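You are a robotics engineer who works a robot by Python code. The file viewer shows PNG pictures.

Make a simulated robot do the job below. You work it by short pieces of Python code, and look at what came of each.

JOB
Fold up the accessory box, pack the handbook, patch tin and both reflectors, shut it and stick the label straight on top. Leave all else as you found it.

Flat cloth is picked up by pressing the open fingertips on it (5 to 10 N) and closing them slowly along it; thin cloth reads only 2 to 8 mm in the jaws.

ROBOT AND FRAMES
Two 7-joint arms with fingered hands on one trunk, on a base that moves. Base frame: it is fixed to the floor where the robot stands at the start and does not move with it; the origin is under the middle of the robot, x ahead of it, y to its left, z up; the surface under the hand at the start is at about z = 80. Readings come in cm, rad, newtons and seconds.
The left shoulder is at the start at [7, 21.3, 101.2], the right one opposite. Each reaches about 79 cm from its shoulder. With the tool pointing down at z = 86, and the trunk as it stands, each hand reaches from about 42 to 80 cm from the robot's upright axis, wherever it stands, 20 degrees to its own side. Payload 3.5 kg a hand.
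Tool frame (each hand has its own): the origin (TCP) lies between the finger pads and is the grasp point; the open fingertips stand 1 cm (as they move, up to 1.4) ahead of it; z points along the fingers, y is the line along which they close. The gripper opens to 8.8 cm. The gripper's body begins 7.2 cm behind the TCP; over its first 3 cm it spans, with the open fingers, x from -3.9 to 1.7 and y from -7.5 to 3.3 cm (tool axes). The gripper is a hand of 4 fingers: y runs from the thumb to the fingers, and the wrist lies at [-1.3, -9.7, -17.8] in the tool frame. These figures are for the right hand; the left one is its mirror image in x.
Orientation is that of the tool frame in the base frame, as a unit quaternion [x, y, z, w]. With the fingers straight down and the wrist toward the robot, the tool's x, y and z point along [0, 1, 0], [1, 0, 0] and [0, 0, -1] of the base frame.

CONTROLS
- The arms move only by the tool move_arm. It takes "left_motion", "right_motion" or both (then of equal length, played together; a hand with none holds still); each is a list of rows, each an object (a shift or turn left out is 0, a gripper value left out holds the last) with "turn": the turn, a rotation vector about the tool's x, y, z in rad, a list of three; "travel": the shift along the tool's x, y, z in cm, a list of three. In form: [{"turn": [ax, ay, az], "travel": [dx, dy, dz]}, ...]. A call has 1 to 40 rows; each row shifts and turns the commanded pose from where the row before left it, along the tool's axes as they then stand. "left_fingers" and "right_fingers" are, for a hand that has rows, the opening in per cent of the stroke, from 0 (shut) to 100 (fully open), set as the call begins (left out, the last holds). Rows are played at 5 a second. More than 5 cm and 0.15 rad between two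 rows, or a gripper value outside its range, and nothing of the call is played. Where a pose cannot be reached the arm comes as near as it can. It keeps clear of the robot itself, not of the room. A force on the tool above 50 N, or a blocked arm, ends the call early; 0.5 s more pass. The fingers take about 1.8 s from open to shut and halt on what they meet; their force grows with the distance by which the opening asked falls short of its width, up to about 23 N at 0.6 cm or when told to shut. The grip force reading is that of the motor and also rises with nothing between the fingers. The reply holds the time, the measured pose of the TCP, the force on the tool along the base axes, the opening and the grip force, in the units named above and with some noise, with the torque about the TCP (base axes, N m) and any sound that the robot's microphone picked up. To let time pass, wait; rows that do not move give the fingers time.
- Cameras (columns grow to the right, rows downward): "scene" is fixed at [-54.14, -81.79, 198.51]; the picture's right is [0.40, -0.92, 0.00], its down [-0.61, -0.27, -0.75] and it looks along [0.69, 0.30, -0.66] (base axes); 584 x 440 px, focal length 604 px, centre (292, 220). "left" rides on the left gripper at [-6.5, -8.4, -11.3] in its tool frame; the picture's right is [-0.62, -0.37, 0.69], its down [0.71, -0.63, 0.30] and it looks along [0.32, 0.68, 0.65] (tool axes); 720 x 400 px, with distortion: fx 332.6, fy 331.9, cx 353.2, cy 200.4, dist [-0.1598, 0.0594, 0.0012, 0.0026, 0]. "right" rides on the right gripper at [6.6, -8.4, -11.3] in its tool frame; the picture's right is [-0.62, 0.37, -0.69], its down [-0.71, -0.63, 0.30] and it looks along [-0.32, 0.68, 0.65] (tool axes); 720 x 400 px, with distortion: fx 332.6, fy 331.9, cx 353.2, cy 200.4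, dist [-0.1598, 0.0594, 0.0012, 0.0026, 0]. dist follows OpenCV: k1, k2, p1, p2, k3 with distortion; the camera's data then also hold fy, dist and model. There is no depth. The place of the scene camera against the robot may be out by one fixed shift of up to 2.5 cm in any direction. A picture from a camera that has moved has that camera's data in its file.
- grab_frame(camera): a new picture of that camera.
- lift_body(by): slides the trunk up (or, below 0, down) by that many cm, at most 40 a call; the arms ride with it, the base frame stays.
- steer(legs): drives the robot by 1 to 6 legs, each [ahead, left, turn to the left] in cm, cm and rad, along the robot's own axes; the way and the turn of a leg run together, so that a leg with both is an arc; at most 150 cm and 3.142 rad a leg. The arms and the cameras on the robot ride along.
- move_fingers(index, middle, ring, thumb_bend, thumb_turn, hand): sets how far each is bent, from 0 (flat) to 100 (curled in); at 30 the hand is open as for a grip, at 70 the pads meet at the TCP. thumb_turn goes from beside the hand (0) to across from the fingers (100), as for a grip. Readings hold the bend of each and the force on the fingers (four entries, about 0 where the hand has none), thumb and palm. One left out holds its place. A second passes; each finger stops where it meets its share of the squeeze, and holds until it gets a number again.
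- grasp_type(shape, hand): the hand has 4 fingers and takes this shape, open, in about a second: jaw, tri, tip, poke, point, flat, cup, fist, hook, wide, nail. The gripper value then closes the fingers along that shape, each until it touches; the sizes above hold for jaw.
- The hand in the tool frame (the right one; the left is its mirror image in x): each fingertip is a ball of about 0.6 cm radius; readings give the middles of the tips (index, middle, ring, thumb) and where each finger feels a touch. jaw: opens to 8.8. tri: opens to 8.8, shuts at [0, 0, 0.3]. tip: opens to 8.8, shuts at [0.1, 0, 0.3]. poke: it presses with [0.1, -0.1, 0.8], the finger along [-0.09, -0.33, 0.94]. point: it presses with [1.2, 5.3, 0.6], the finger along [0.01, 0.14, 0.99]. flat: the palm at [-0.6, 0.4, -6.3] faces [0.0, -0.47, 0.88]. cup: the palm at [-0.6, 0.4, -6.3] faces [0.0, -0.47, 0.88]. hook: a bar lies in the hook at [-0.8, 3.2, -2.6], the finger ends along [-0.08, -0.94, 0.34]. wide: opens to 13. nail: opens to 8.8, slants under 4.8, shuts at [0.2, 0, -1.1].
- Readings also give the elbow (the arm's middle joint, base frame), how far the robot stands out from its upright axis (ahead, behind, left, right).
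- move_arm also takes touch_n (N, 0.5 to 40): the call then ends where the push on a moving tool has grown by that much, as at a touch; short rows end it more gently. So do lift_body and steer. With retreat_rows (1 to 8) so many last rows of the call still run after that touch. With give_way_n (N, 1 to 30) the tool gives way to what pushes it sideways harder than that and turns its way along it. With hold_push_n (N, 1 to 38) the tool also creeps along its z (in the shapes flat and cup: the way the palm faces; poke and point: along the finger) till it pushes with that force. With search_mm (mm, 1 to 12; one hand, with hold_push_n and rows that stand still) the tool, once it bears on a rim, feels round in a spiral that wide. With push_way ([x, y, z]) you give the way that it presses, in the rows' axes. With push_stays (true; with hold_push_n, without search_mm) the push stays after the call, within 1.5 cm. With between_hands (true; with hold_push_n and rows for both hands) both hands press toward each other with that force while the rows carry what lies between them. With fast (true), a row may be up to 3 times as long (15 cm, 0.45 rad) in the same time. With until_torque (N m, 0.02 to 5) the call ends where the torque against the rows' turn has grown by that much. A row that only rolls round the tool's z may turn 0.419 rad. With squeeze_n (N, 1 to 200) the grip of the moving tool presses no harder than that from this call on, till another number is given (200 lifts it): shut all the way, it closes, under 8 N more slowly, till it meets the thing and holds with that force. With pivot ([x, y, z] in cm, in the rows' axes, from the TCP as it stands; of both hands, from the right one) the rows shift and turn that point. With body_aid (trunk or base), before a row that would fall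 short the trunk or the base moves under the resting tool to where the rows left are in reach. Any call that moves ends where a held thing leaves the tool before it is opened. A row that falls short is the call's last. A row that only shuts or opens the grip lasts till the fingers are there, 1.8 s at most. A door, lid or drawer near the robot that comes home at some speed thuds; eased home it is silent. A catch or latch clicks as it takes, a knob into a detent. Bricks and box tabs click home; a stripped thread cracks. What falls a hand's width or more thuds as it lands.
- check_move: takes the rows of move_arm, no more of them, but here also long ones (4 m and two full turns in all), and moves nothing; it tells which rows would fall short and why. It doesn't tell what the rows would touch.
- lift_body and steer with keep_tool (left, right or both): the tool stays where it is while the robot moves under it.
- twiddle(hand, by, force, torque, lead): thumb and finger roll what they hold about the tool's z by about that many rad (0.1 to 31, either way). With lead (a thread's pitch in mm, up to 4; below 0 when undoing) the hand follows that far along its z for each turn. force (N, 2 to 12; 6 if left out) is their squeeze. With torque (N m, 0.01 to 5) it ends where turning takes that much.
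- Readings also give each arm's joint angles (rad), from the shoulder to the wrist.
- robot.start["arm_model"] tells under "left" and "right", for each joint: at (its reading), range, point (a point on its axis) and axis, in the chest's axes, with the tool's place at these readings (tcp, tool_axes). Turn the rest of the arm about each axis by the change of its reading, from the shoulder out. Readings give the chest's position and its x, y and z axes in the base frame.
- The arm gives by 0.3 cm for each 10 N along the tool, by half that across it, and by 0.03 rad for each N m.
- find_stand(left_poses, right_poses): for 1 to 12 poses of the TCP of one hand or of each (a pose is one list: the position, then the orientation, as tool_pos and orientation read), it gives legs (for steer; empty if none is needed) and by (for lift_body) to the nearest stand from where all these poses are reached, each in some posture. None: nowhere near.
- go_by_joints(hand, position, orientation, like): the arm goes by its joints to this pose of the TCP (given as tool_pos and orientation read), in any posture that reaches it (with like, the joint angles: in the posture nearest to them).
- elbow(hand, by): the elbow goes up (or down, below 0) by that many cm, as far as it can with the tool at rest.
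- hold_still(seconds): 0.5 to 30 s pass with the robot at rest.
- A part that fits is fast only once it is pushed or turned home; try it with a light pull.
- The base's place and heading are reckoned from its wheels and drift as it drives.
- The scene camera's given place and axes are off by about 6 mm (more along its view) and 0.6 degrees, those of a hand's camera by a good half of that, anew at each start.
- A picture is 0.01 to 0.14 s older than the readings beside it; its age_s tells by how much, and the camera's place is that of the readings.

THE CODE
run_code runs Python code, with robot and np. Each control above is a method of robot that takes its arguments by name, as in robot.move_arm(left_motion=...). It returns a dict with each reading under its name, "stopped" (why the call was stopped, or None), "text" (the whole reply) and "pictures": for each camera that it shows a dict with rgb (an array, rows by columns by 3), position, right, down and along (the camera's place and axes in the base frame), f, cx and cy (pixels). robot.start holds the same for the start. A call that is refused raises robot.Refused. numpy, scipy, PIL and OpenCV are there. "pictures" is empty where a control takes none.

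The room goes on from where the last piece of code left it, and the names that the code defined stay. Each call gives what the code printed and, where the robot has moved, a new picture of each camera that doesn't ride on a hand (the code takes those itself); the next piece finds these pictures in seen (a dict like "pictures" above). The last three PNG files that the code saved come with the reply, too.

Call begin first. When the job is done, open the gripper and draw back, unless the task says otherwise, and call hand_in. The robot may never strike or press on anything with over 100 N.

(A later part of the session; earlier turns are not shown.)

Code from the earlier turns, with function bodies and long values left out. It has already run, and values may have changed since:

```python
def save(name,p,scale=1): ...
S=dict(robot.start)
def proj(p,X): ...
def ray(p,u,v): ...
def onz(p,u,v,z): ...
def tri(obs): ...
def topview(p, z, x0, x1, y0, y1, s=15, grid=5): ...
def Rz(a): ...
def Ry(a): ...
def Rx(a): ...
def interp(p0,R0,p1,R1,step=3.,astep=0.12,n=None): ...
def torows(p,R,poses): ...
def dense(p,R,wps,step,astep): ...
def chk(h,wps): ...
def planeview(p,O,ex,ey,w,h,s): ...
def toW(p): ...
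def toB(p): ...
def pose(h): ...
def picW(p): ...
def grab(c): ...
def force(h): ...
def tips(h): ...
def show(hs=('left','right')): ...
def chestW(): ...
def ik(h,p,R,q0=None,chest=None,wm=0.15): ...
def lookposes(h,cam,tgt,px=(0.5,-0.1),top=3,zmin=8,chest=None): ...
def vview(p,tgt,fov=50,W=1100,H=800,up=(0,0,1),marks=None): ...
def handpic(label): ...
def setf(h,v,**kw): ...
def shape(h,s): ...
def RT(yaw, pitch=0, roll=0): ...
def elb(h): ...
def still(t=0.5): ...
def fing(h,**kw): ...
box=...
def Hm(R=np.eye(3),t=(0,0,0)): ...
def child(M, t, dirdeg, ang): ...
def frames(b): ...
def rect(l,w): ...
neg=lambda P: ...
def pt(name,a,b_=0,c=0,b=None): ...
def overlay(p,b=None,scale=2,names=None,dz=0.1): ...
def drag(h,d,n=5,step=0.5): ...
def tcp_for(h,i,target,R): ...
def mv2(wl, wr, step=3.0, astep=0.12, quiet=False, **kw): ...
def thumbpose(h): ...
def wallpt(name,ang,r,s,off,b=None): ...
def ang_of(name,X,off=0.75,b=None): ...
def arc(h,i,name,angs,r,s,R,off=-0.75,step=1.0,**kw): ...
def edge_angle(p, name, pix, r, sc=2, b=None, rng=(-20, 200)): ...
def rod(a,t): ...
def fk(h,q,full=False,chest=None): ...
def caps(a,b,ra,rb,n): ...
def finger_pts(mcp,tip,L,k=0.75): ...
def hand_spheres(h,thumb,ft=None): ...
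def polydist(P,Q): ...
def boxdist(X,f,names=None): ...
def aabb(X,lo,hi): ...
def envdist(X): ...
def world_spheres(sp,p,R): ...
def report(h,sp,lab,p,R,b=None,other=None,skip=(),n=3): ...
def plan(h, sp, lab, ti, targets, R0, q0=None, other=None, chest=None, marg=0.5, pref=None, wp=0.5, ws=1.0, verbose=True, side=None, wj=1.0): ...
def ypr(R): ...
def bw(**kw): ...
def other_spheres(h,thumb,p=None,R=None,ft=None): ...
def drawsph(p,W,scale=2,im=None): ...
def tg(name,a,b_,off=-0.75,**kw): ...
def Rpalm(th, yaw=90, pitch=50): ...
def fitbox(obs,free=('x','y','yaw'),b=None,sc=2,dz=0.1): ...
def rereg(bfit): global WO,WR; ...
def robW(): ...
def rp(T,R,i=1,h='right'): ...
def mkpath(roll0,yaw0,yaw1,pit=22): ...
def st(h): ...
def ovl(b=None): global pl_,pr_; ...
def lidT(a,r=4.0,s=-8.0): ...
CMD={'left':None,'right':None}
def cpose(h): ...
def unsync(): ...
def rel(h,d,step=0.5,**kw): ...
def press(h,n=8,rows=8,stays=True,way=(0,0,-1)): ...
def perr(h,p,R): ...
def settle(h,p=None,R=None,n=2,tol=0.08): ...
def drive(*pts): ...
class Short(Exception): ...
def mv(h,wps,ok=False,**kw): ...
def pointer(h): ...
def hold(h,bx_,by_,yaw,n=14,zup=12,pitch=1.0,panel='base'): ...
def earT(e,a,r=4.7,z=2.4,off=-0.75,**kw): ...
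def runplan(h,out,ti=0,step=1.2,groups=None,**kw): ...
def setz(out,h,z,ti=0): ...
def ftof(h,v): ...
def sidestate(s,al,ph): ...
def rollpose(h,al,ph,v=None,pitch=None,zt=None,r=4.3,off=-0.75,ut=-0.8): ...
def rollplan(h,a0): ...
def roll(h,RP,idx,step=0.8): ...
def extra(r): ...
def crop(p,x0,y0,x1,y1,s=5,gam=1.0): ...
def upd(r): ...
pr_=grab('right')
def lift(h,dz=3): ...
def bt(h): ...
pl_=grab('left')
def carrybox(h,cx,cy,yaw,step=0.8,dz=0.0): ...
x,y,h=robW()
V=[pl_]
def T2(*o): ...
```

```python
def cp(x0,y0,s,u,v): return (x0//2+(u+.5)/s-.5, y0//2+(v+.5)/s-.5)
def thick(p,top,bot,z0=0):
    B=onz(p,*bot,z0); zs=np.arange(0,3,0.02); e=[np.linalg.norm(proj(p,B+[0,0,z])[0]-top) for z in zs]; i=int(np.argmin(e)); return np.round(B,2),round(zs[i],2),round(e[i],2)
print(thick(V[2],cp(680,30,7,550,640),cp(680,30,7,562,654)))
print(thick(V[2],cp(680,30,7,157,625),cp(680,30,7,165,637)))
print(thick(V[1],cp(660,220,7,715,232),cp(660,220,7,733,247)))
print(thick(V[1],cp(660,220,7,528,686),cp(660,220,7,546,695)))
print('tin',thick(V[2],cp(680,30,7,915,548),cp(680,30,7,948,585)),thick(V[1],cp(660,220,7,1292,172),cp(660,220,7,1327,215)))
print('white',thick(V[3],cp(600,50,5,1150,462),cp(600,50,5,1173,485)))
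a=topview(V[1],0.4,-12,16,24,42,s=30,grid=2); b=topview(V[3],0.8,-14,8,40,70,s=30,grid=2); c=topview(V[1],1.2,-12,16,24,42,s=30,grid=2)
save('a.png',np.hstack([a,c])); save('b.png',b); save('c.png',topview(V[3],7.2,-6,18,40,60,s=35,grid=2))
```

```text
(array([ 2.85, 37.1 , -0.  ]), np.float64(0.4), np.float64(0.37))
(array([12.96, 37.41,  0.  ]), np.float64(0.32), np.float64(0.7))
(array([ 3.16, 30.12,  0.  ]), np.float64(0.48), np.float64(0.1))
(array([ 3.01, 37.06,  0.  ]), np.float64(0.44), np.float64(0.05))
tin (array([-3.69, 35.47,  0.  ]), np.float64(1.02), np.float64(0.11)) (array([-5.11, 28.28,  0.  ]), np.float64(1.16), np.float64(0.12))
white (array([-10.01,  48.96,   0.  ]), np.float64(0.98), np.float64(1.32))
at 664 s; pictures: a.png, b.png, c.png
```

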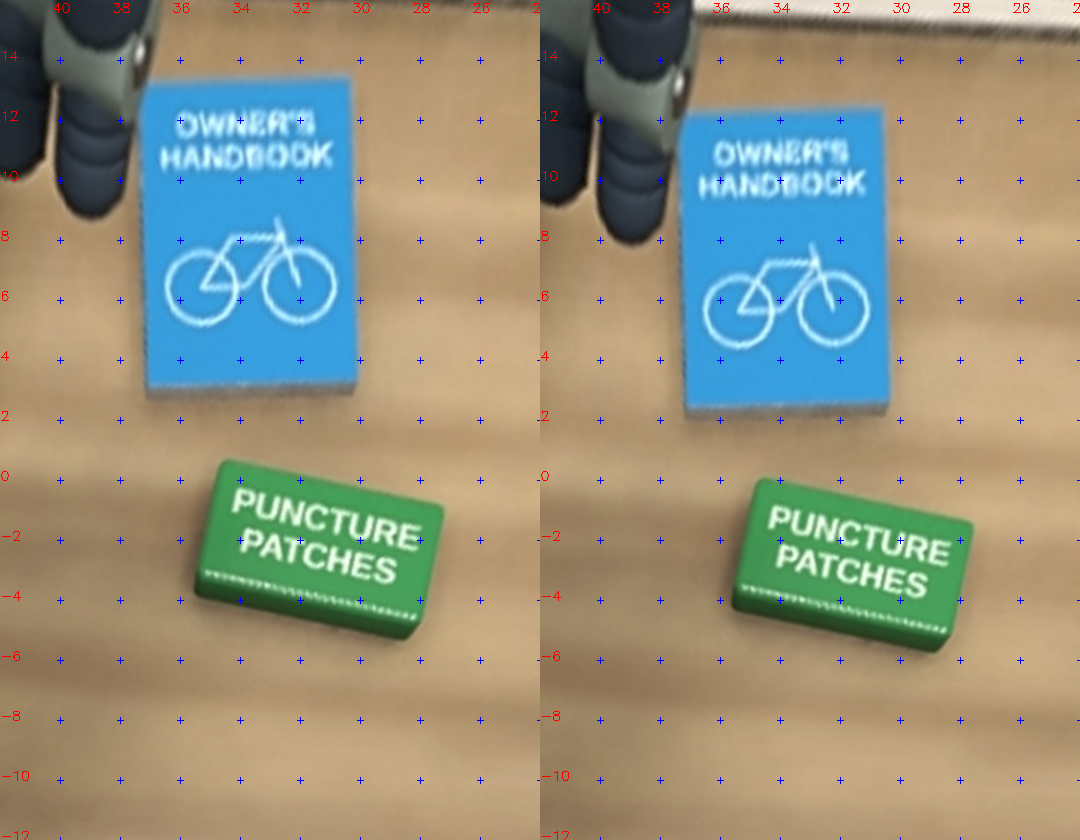

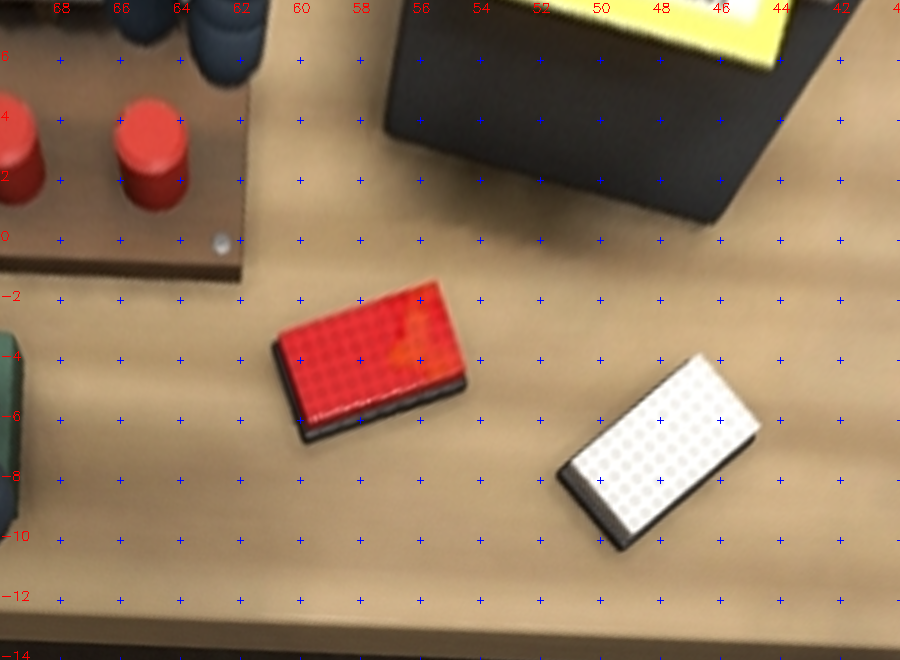

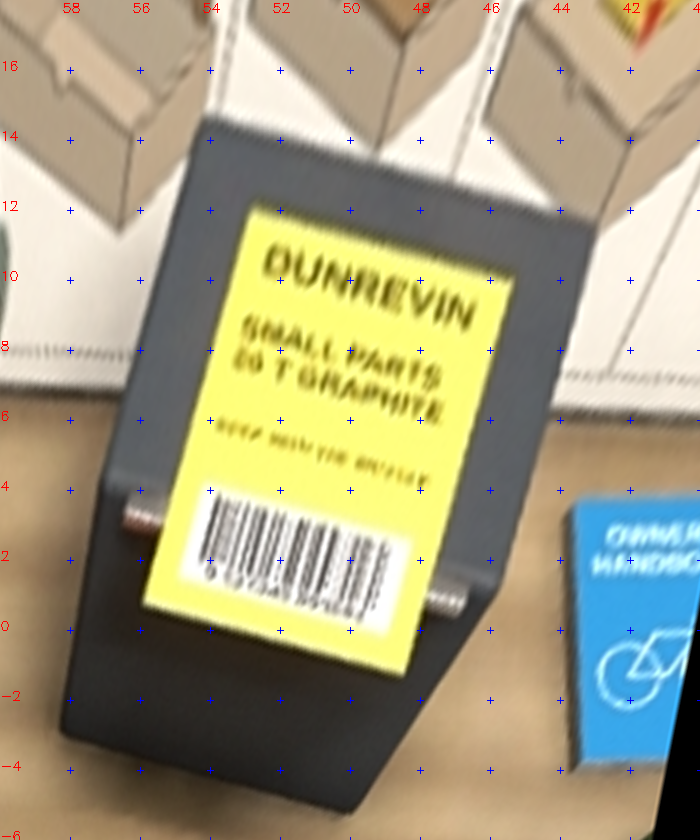

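```python
mv('right',[([-17,-20,17],RT(30))],quiet=True)
setf('left',100,squeeze_n=200)
Rb=RT(-90+1.3,1.0)
w=[([-10,45,17],RT(-45)),([7.7,33.7,14],Rb),([7.7,33.7,5],Rb)]
print(chk('left',w+[([7.7,33.7,0.9],Rb)])); print(ik('left',np.array([7.7,33.7,0.9]),Rb))
mv('left',w[:2]); mv('left',w[2:],step=1.5); still(0.4)
print(S['left_fingertips'],elb('left'))
pl_=grab('left'); pr_=grab('right')
save('a.png',topview(pl_,0.45,-6,18,24,44,s=35,grid=2)); save('b.png',overlay(pr_)); save('c.png',overlay(pl_))
```

```text
left hand would fall short: row 2, 3, 4 (row 2: the arm is stretched; short by 2.9 cm and 0.105 rad; no clear posture reaches the last pose from here; it does with the base 10.0 cm ahead and 0.0 to the left and the trunk moved by -15.0; with body_aid the robot looks for a place from which the rows are in reach)
left fingertips at the last pose, as now bent (base frame): [[61.7, -19.1, 81.0], [63.0, -19.5, 80.9], [64.3, -20.0, 81.2], [65.3, -9.7, 80.9]]
(array([ 1.24,  0.3 ,  0.75,  0.2 ,  0.  , -1.1 , -1.98]), 4.798492754373938, 0.1616577173491988)
['left hand out of reach, approached as far as the arm can: row 15 (row 15: the arm is stretched; short by 2.9 cm and 0.105 rad)']
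  left p [ 5.68 34.85 14.47] F [1.31 0.78 0.3 ] w 8.58 ff [0.0, 0.1, 0.1, 0.1, 0.1, 0.0] j [ 1.47  0.36  0.68  0.23 -0.02 -1.38 -1.76]
Traceback (most recent call last):
  File "code100", line 6, in <module>
    mv('left',w[:2]); mv('left',w[2:],step=1.5); still(0.4)
    ~~^^^^^^^^^^^^^^
  File "code51", line 6, in mv
    if not ok and 'touch_n' not in kw and (r['stopped'] or 'short' in r['text']): raise Short(str(r['stopped']))
                                                                                  ^^^^^^^^^^^^^^^^^^^^^^^^^^^^^^
Short: None
at 671 s; pictures: scene
```

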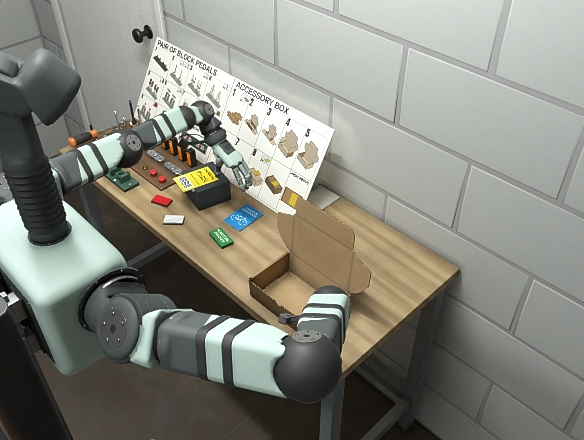

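```python
CMD['left']=None
mv('left',[([-6,36,17],RT(-70))],quiet=True)
P={'book':([7.7,33.7,0.9],Rb),'bookup':([7.7,33.7,12],Rb),'boxR':([-5.5,-4.8,1.2],RT(-90,1)),'boxRup':([-5.5,-4.8,13],RT(-90,1)),'boxL':([-7.5,4.8,1.2],RT(-90,1)),'tin':([-2.5,31.4,0.9],RT(-12,1)),'white':([-6.7,47.7,0.9],RT(39,1)),'white2':([-6.7,47.7,0.9],RT(-141,1)),'red':([-3.8,57.5,0.9],RT(18,1))}
c0,A0=chestW()
for d in [(7,0,0),(10,0,0),(10,-3,0),(12,-3,0),(10,0,-5),(10,3,-5),(10,0,-10)]:
    print(d,{k:(round(e,1),round(m,2)) for k,(p,R) in P.items() for q,e,m in [ik('left',np.array(p,float),R,chest=(c0+d,A0))]})
```

```text
(7, 0, 0) {'book': (0.4, 0.17), 'bookup': (0.0, 0.73), 'boxR': (0.0, 0.35), 'boxRup': (0.0, 0.45), 'boxL': (0.0, 0.62), 'tin': (0.0, 0.69), 'white': (0.0, 0.66), 'white2': (0.0, 0.55), 'red': (0.0, 0.96)}
(10, 0, 0) {'book': (0.0, 0.61), 'bookup': (0.0, 0.87), 'boxR': (0.0, 0.4), 'boxRup': (0.0, 0.48), 'boxL': (0.0, 0.65), 'tin': (0.0, 0.59), 'white': (0.0, 0.57), 'white2': (0.0, 0.56), 'red': (0.0, 0.86)}
(10, -3, 0) {'book': (0.0, 0.54), 'bookup': (0.0, 0.85), 'boxR': (0.0, 0.49), 'boxRup': (0.0, 0.57), 'boxL': (0.0, 0.69), 'tin': (0.0, 0.6), 'white': (0.0, 0.61), 'white2': (0.0, 0.61), 'red': (0.0, 0.95)}
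(12, -3, 0) {'book': (0.0, 0.7), 'bookup': (0.0, 0.84), 'boxR': (0.0, 0.51), 'boxRup': (0.0, 0.59), 'boxL': (0.0, 0.71), 'tin': (0.0, 0.54), 'white': (0.0, 0.55), 'white2': (0.0, 0.53), 'red': (0.0, 0.89)}
(10, 0, -5) {'book': (0.0, 0.81), 'bookup': (0.0, 0.87), 'boxR': (0.0, 0.45), 'boxRup': (0.0, 0.5), 'boxL': (0.0, 0.7), 'tin': (0.0, 0.46), 'white': (0.0, 0.43), 'white2': (0.0, 0.54), 'red': (0.0, 0.75)}
(10, 3, -5) {'book': (0.0, 0.83), 'bookup': (0.0, 0.85), 'boxR': (0.0, 0.35), 'boxRup': (0.0, 0.41), 'boxL': (0.0, 0.64), 'tin': (0.0, 0.46), 'white': (0.0, 0.4), 'white2': (0.0, 0.56), 'red': (0.0, 0.67)}
(10, 0, -10) {'book': (0.0, 0.87), 'bookup': (0.0, 0.86), 'boxR': (0.0, 0.48), 'boxRup': (0.0, 0.51), 'boxL': (0.0, 0.73), 'tin': (0.0, 0.36), 'white': (0.0, 0.32), 'white2': (0.0, 0.54), 'red': (0.0, 0.65)}
at 673 s; pictures: scene
```

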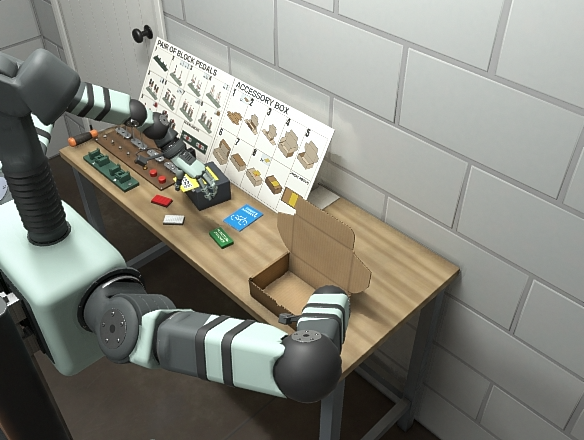

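```python
mv('right',[([-23,-24,18],RT(30))],quiet=True)
x,y,h=robW(); drive((x+11,y-2,h))
w=[([7.7,33.7,14],Rb),([7.7,33.7,6],Rb)]
t=chk('left',w+[([7.7,33.7,0.9],Rb)]); print(t.split('\n')[0]); assert 'every' in t
mv('left',w[:1]); still(0.4); V.append(grab('left')); mv('left',w[1:],step=1.5); still(0.4)
print(S['left_fingertips'],elb('left'))
pl_=grab('left'); pr_=grab('right')
save('a.png',np.hstack([topview(q,0.45,-6,18,24,44,s=33,grid=2) for q in (V[-1],pl_)])); save('b.png',overlay(pr_)); save('c.png',overlay(pl_))
```

```text
rob [-48.13   8.32  -2.78] chest [-47.73   8.27  43.45]
every row is in reach
  left p [ 7.67 33.75 14.12] F [-0.33 -1.18  0.5 ] w 8.58 ff [0.0, 0.0, 0.0, 0.1, 0.0, 0.0] j [ 1.9   0.67  0.46  1.2   0.04 -0.95 -1.94]
Traceback (most recent call last):
  File "code102", line 5, in <module>
    mv('left',w[:1]); still(0.4); V.append(grab('left')); mv('left',w[1:],step=1.5); still(0.4)
                      ~~~~~^^^^^
  File "code13", line 5, in still
    return upd(robot.hold_still(seconds=t))
               ~~~~~~~~~~~~~~~~^^^^^^^^^^^
Refused: 0.4 is not a number from 0.5 to 30
at 677 s; pictures: scene
```

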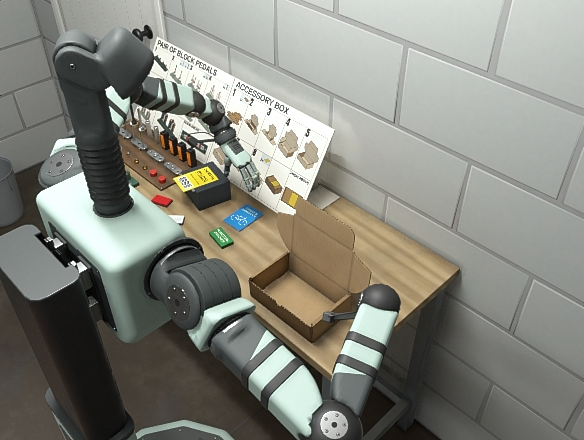

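```python
still(0.5); V.append(grab('left')); mv('left',w[1:],step=1.5); still(0.5)
print(S['left_fingertips'],elb('left'))
pl_=grab('left'); pr_=grab('right')
save('a.png',np.hstack([topview(q,0.45,-6,18,24,44,s=33,grid=2) for q in (V[-1],pl_)])); save('b.png',overlay(pr_)); save('c.png',overlay(pl_))
```

```text
left p [ 7.56 33.72  6.12] F [-0.66 -0.23 -0.2 ] w 8.58 ff [0.0, 0.0, 0.0, 0.0, 0.0, 0.1] j [ 1.64  0.62  0.52  1.02 -0.07 -0.93 -1.95]
[[-0.47, 4.87, 0.16], [0.88, 4.96, 0.36], [2.28, 5.02, 0.0], [-0.05, -5.15, 0.08]] [-14.4   44.16  42.48]
at 679 s; pictures: scene, a.png, b.png, c.png
```

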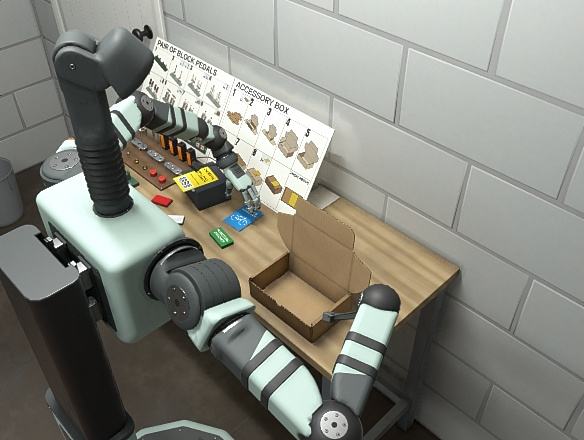

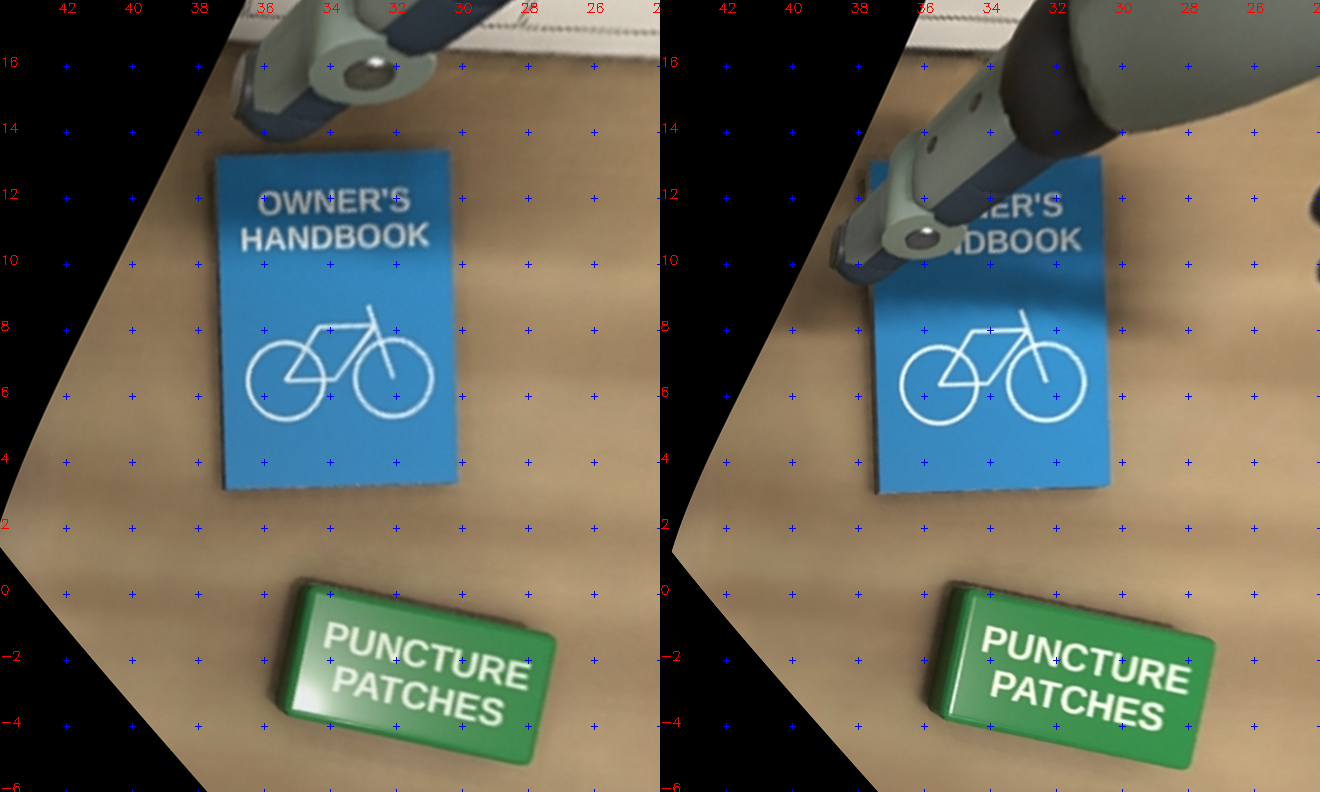

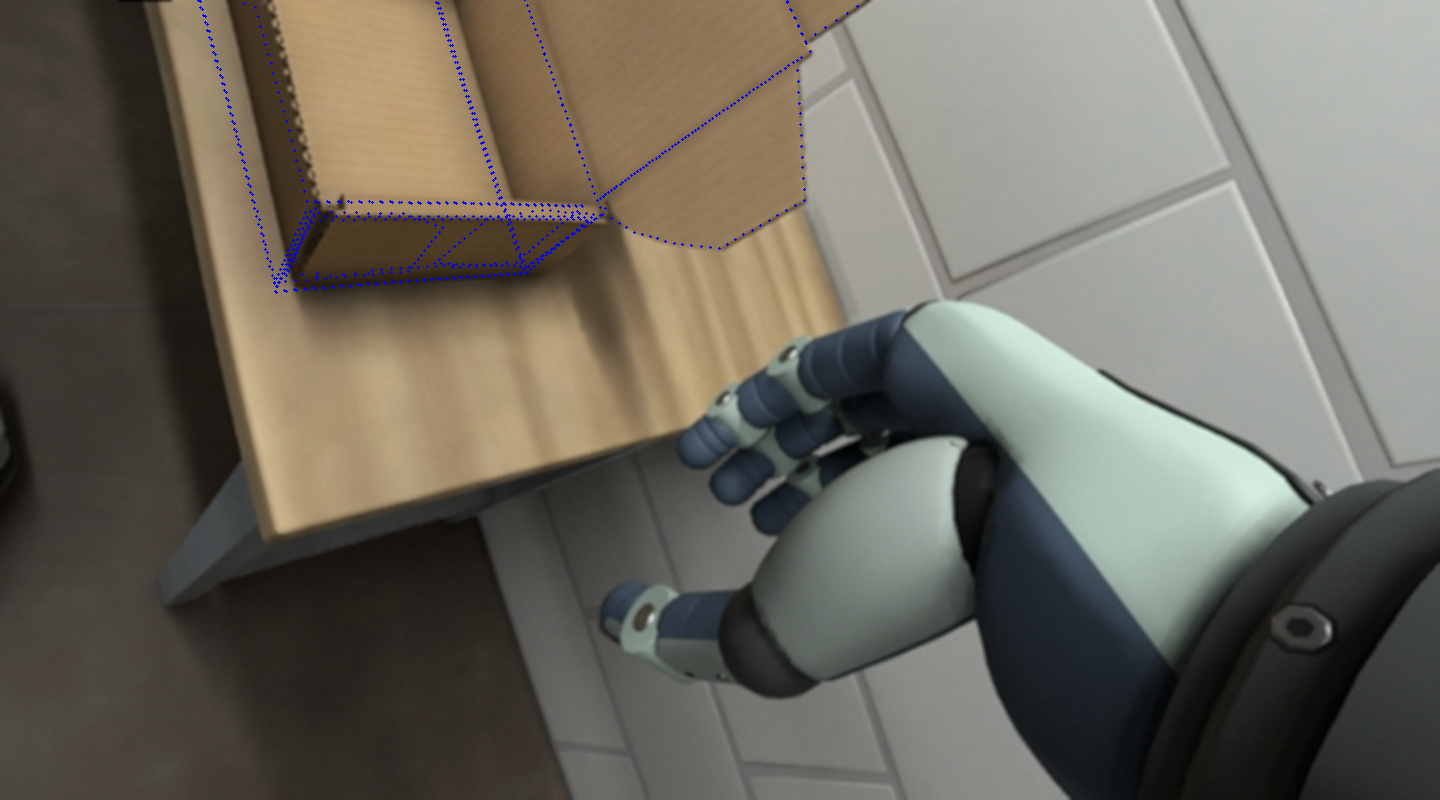

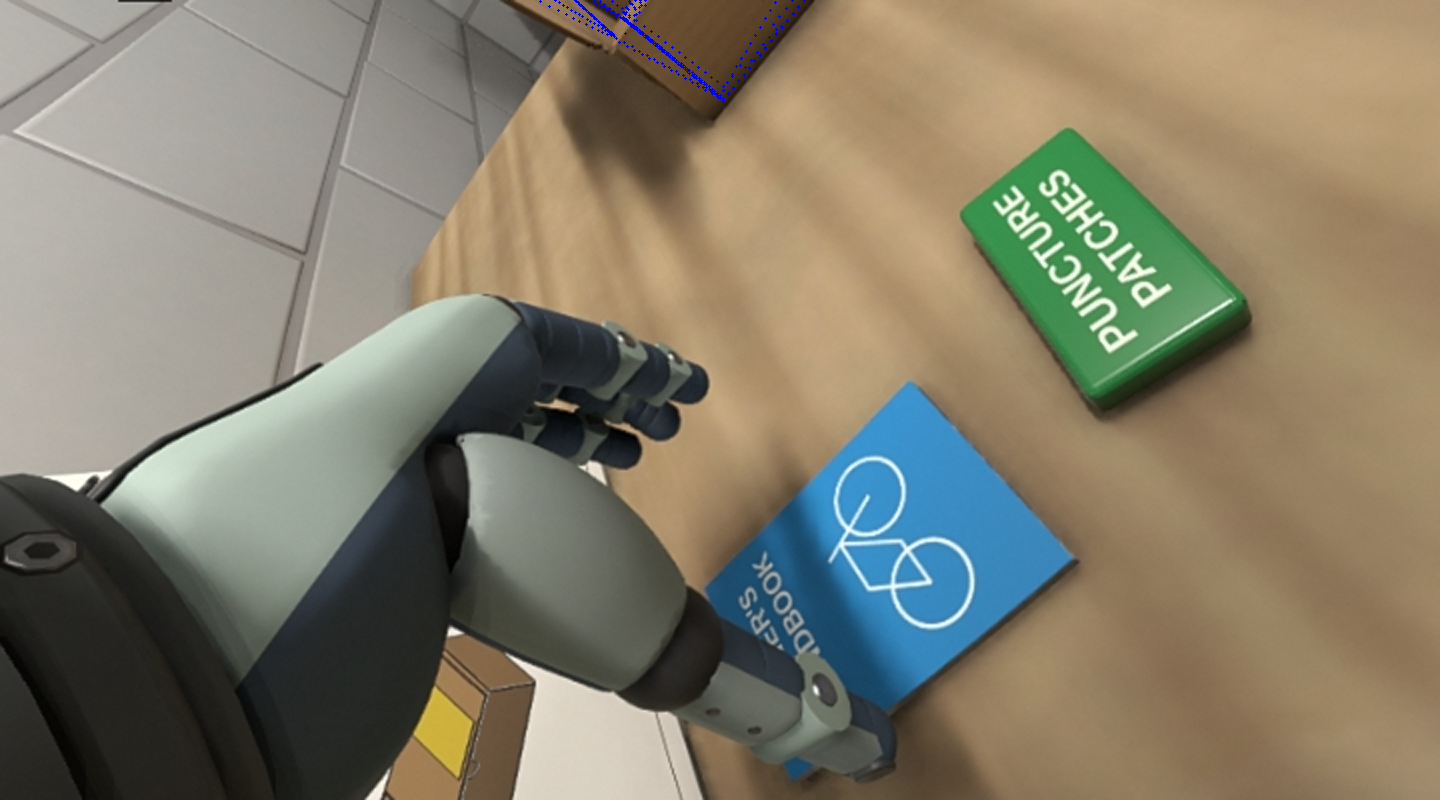

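```python
bf=fitbox([(pr_,'R',0,-6.75,299,287),(pr_,'R',6.4,6.75,606,222),(pr_,'DR',5.55,10.2,805,201),(pr_,'DR',5.55,5.6,722,249),(pr_,'F',6.43,10.55,319,208),(pl_,'L',0,-6.75,714,120)],free=('x','y','yaw','lid'))
Rb=RT(-88.5,1.3)
mv('left',[([8.0,33.85,1.8],Rb)],step=1.0); settle('left'); print(tips('left'))
press('left',3,rows=8,stays=False); print(tips('left'))
pl_=grab('left'); save('c.png',pl_,2)
```

```text
{'x': np.float64(-5.13), 'y': np.float64(-0.98), 'yaw': np.float64(-0.9), 'lid': np.float64(6.43)} res [[-4.3, -0.1], [-2.1, -1.7], [-0.4, 0.2], [0.6, 0.4], [4.7, 0.0], [-2.2, -1.7]]
  left p [ 7.72 33.97  1.95] F [ 0.17 -0.79 -0.6 ] w 8.58 ff [0.0, 0.0, 0.0, 0.0, 0.0, 0.0] j [ 1.46  0.58  0.57  0.84 -0.13 -0.96 -1.95]
[[ 7.73 28.95  1.65]
 [ 9.09 28.89  1.45]
 [10.49 28.88  1.81]
 [ 7.86 38.97  1.5 ]]
  left p [ 8.11 33.95  0.76] F [-0.19 -0.07  1.5 ] w 8.57 ff [0.0, 1.4, 0.1, 0.0, 0.4, 0.0] j [ 1.4   0.56  0.61  0.75 -0.14 -0.99 -1.94]
[[ 7.8  29.07  0.71]
 [ 9.2  28.97  0.55]
 [10.55 29.01  0.87]
 [ 7.9  39.1   0.57]]
at 684 s; pictures: scene, c.png
```

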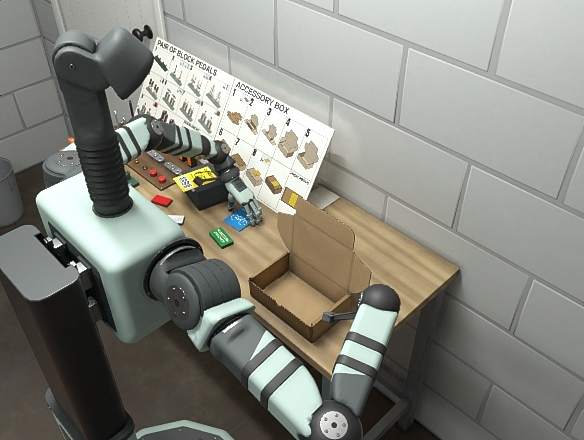

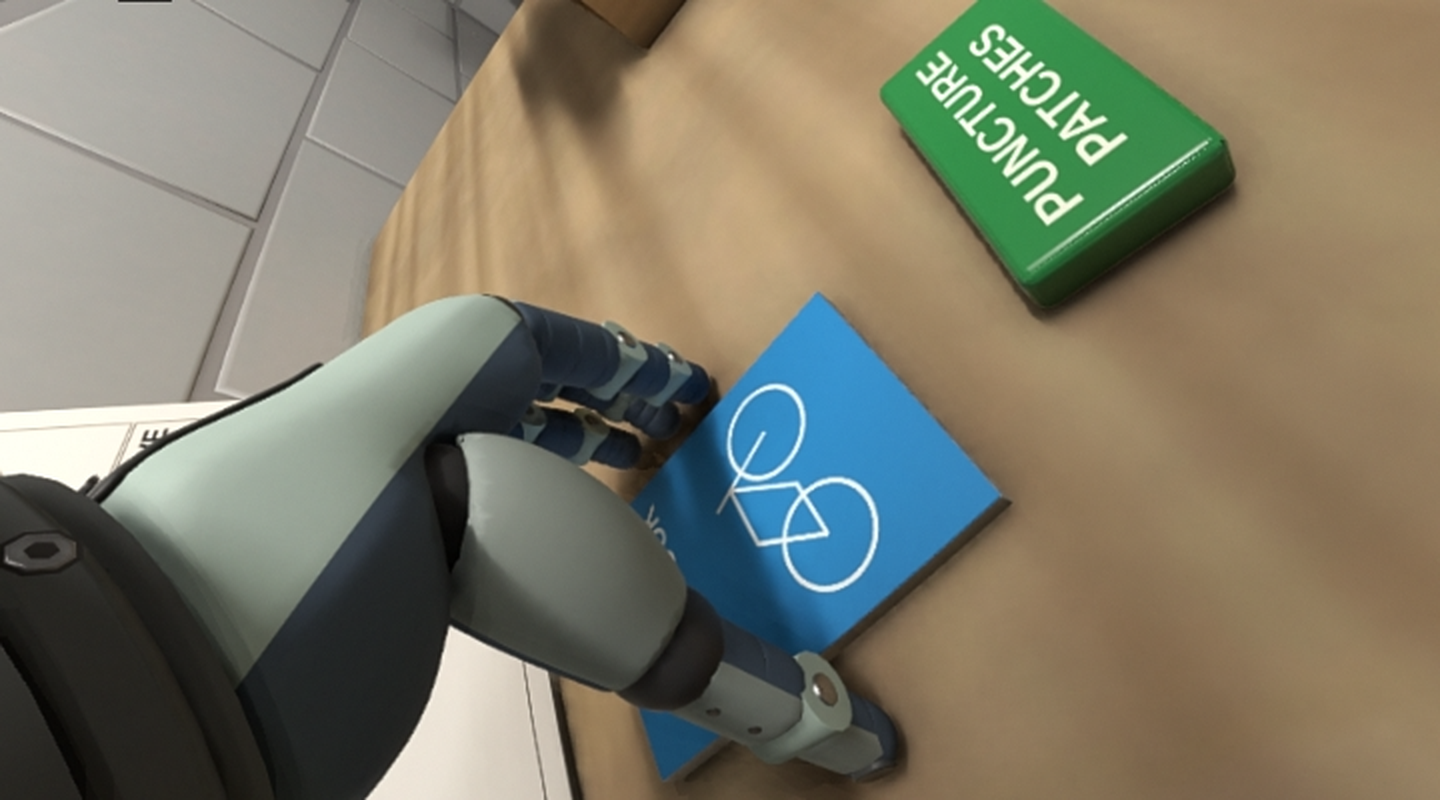

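```python
def shut(h,sq=6,n=3,rows=8,v=0):
    p,R=pose(h); w=[float(a) for a in R.T@np.array([0,0,-1.])]
    r=upd(robot.move_arm(**{h+'_motion':[{'travel':[0,0,0]}]*rows,h+'_fingers':v},hold_push_n=n,push_way=w,squeeze_n=sq)); CMD[h]=None
    if r['stopped']: print('STOP',r['stopped'])
    show([h]); print(tips(h))
shut('left',6,3,10)
p,R=pose('left'); mv('left',[(p+[0,0,2],R)],step=0.5,ok=True); print(tips('left'))
pl_=grab('left'); save('c.png',pl_,2)
```

```text
left p [ 8.1  33.75  0.78] F [-0.5  -0.07  2.5 ] w 6.27 ff [3.4, 2.7, 0.7, 0.0, 7.6, 0.1] j [ 1.41  0.56  0.6   0.76 -0.14 -0.98 -1.94]
[[ 7.69 30.16  0.51]
 [ 9.09 30.11  0.55]
 [10.48 30.36  0.91]
 [ 7.99 37.97  0.52]]
  left p [ 8.11 33.87  2.8 ] F [-0.49 -1.02 -1.3 ] w 6.31 ff [3.3, 2.3, 0.1, 0.1, 5.1, 0.0] j [ 1.49  0.58  0.56  0.85 -0.13 -0.96 -1.93]
[[ 7.77 30.43  2.5 ]
 [ 9.13 30.3   2.56]
 [10.5  30.66  2.82]
 [ 8.   37.6   2.35]]
at 688 s; pictures: scene, c.png
```

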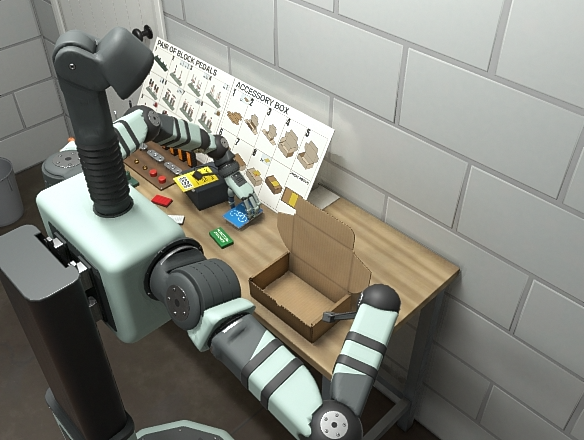

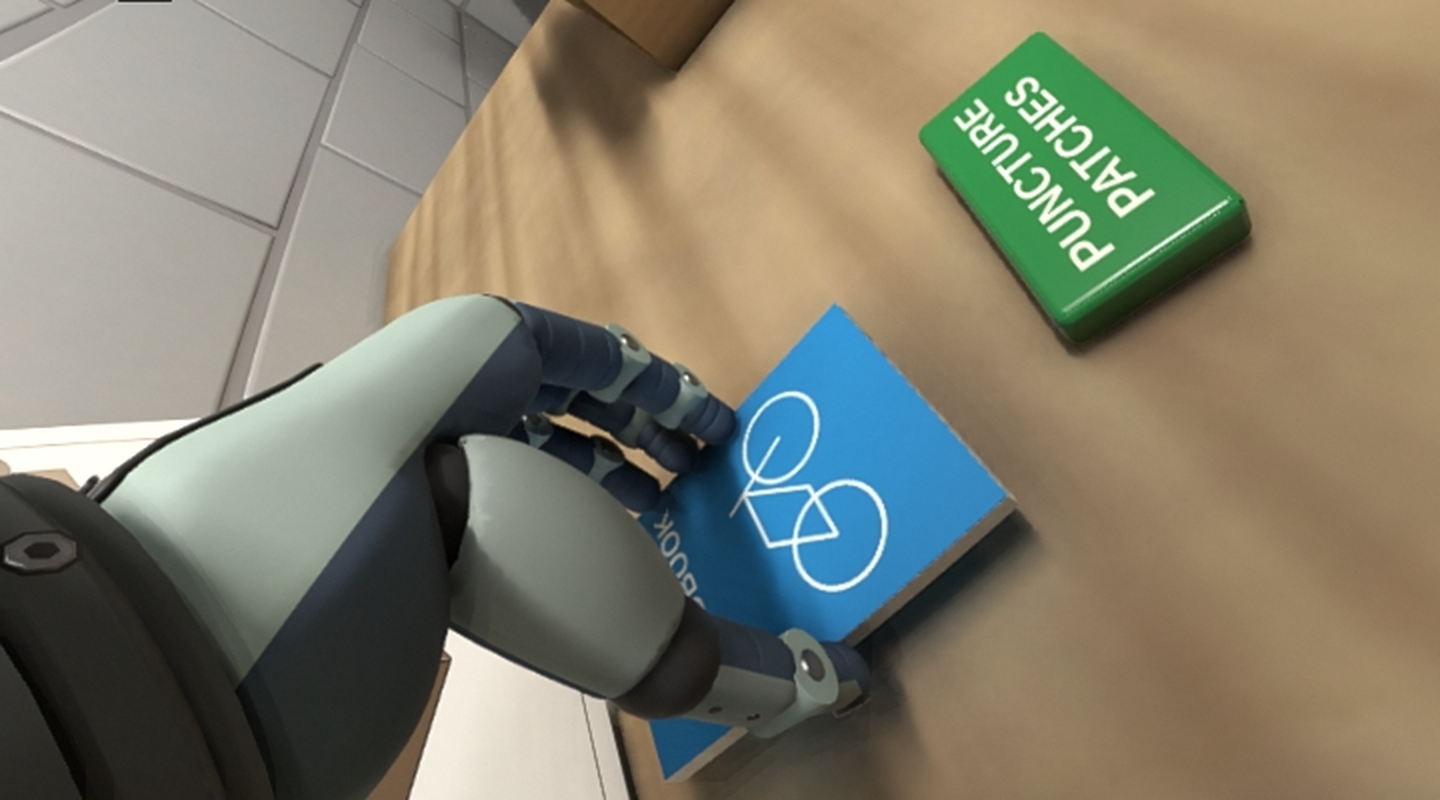

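```python
p1=pl_
for i in range(3):
    still(1.0); print(S['left_width'],S['left_finger forces'],S['left_fingertips'],S.get('left_touch'))
pl_=grab('left'); save('c.png',np.hstack([crop(p1,600,280,1060,800,3),crop(pl_,600,280,1060,800,3)]))
```

```text
6.31 [3.3, 2.3, 0.0, 0.0, 5.1, 0.1] [[-0.44, 3.42, 0.38], [0.91, 3.59, 0.32], [2.29, 3.28, 0.05], [0.0, -3.74, 0.37]] [[-0.79, 3.56, 1.06], [0.85, 3.6, 0.98], None, [-0.02, -3.32, 0.33]]
6.31 [3.2, 2.3, 0.0, 0.0, 5.1, 0.1] [[-0.44, 3.42, 0.38], [0.91, 3.59, 0.32], [2.29, 3.28, 0.05], [0.0, -3.74, 0.37]] [[-0.83, 3.52, 1.02], [0.92, 3.6, 1.03], None, [0.12, -3.28, 0.36]]
6.31 [3.1, 2.3, 0.0, 0.0, 5.0, 0.0] [[-0.44, 3.42, 0.38], [0.91, 3.59, 0.32], [2.29, 3.28, 0.05], [0.0, -3.74, 0.37]] [[-0.78, 3.66, 0.95], [0.9, 3.62, 0.98], None, [-0.01, -3.33, 0.34]]
at 691 s; pictures: scene, c.png
```

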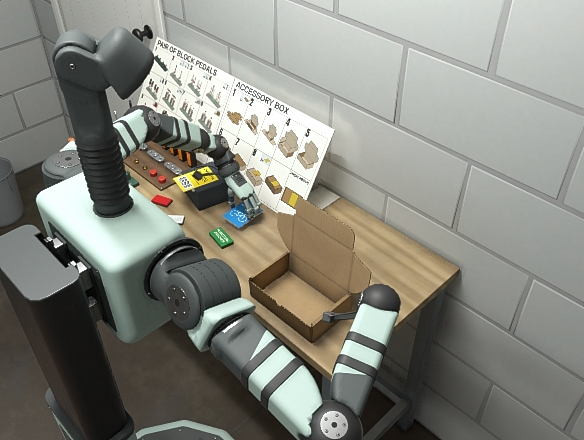

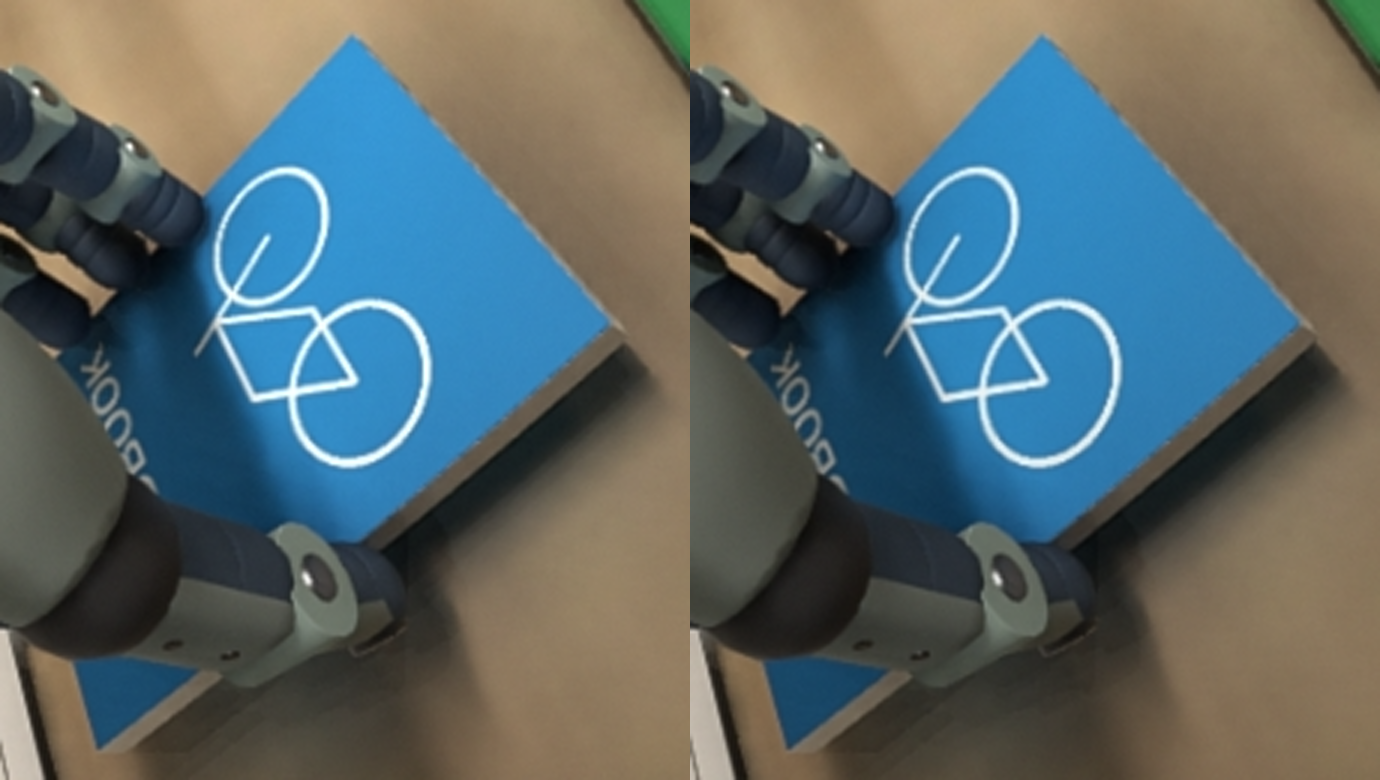

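```python
Rp=RT(-90.5,1.3)
mv('left',[([7.5,33,4],Rb),([2,25,4],Rp),([-5.3,20,4],Rp),([-5.3,19,9.5],Rp)],step=1.5)
still(0.5); print(S['left_width'],S['left_finger forces'])
ovl(bf)
```

```text
left p [-5.28 19.13  9.38] F [-0.28 -0.1   0.2 ] w 5.8 ff [3.3, 2.3, 0.0, 0.0, 5.6, 0.1] j [ 1.96  0.6   0.47  1.88  0.02 -0.3  -1.85]
5.8 [3.3, 2.4, 0.0, 0.0, 5.6, 0.1]
at 696 s; pictures: scene, b.png, c.png
```

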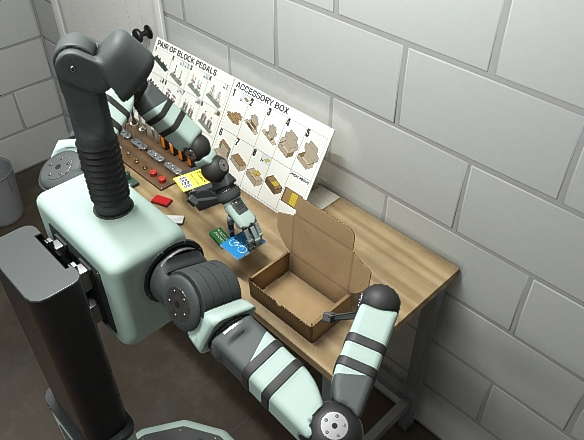

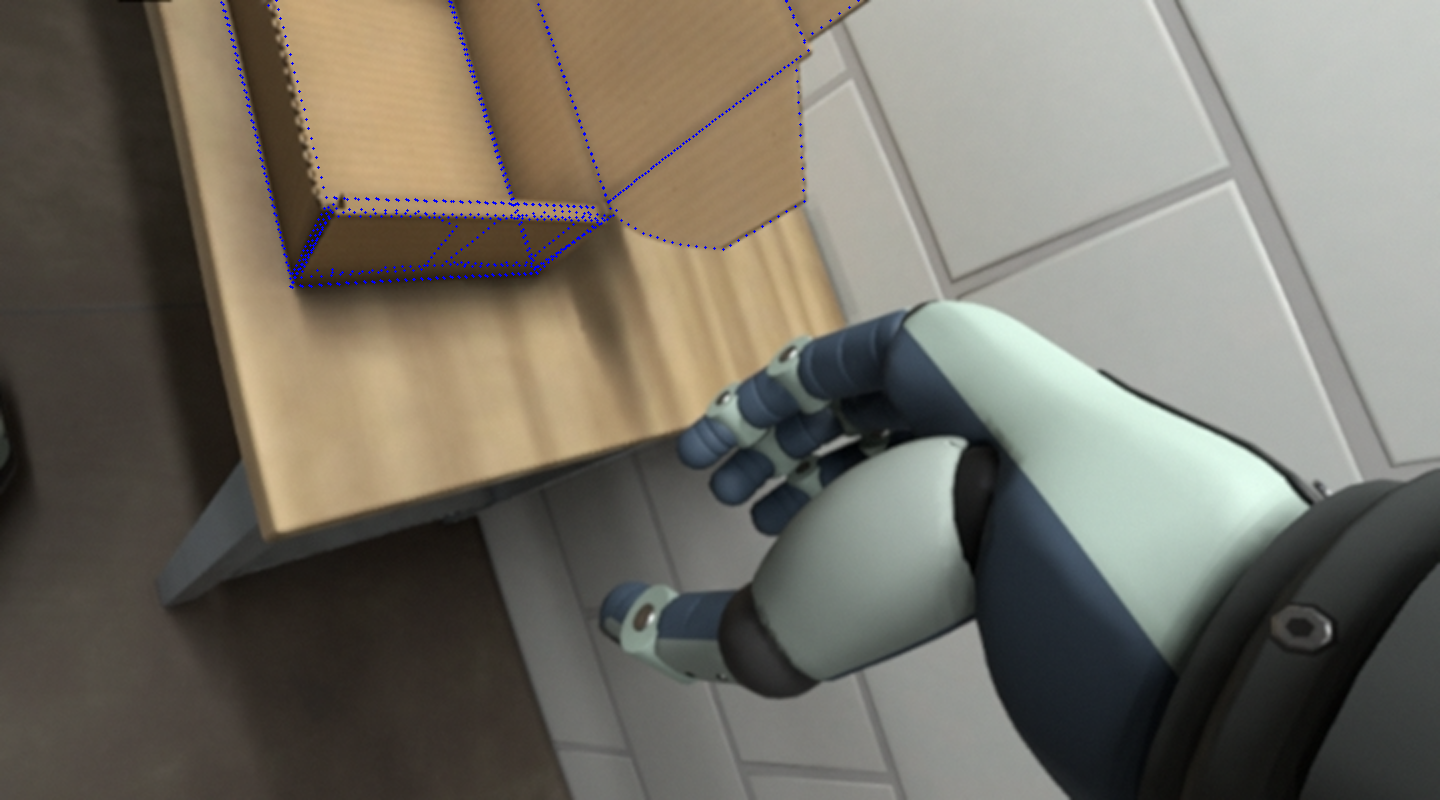

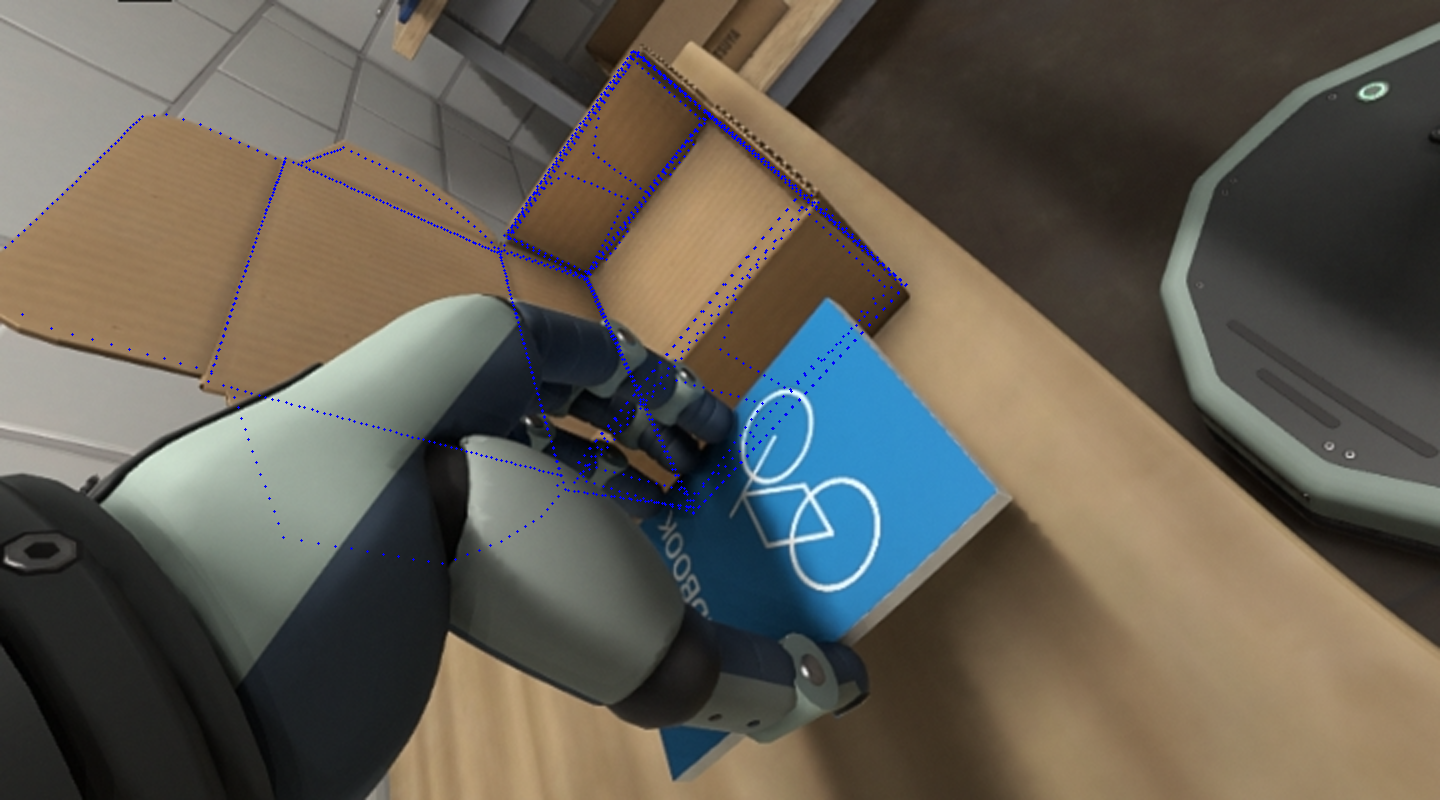

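```python
box.update(bf); box['c']=np.array([-5.25,-0.85,0.15])
mv('left',[([-5.2,-4.2,9.7],Rp),([-5.0,-4.2,3.2],Rp)],step=1.5)
print(S['left_fingertips'],S.get('left_touch'))
pl_=grab('left'); save('c.png',overlay(pl_))
```

```text
left p [-5.05 -4.05  2.91] F [ 0.   0.  -1.2] w 5.95 ff [3.3, 3.0, 0.1, 0.0, 6.2, 0.1] j [ 1.6  -0.02  0.73  1.41  0.07 -0.14 -1.52]
[[-0.42, 3.39, 0.29], [0.87, 3.61, 0.32], [2.3, 2.92, 0.03], [-0.11, -3.78, 0.32]] [[-0.76, 3.68, 0.81], [0.85, 3.56, 1.02], None, [0.02, -3.33, 0.24]]
at 701 s; pictures: scene, c.png
```

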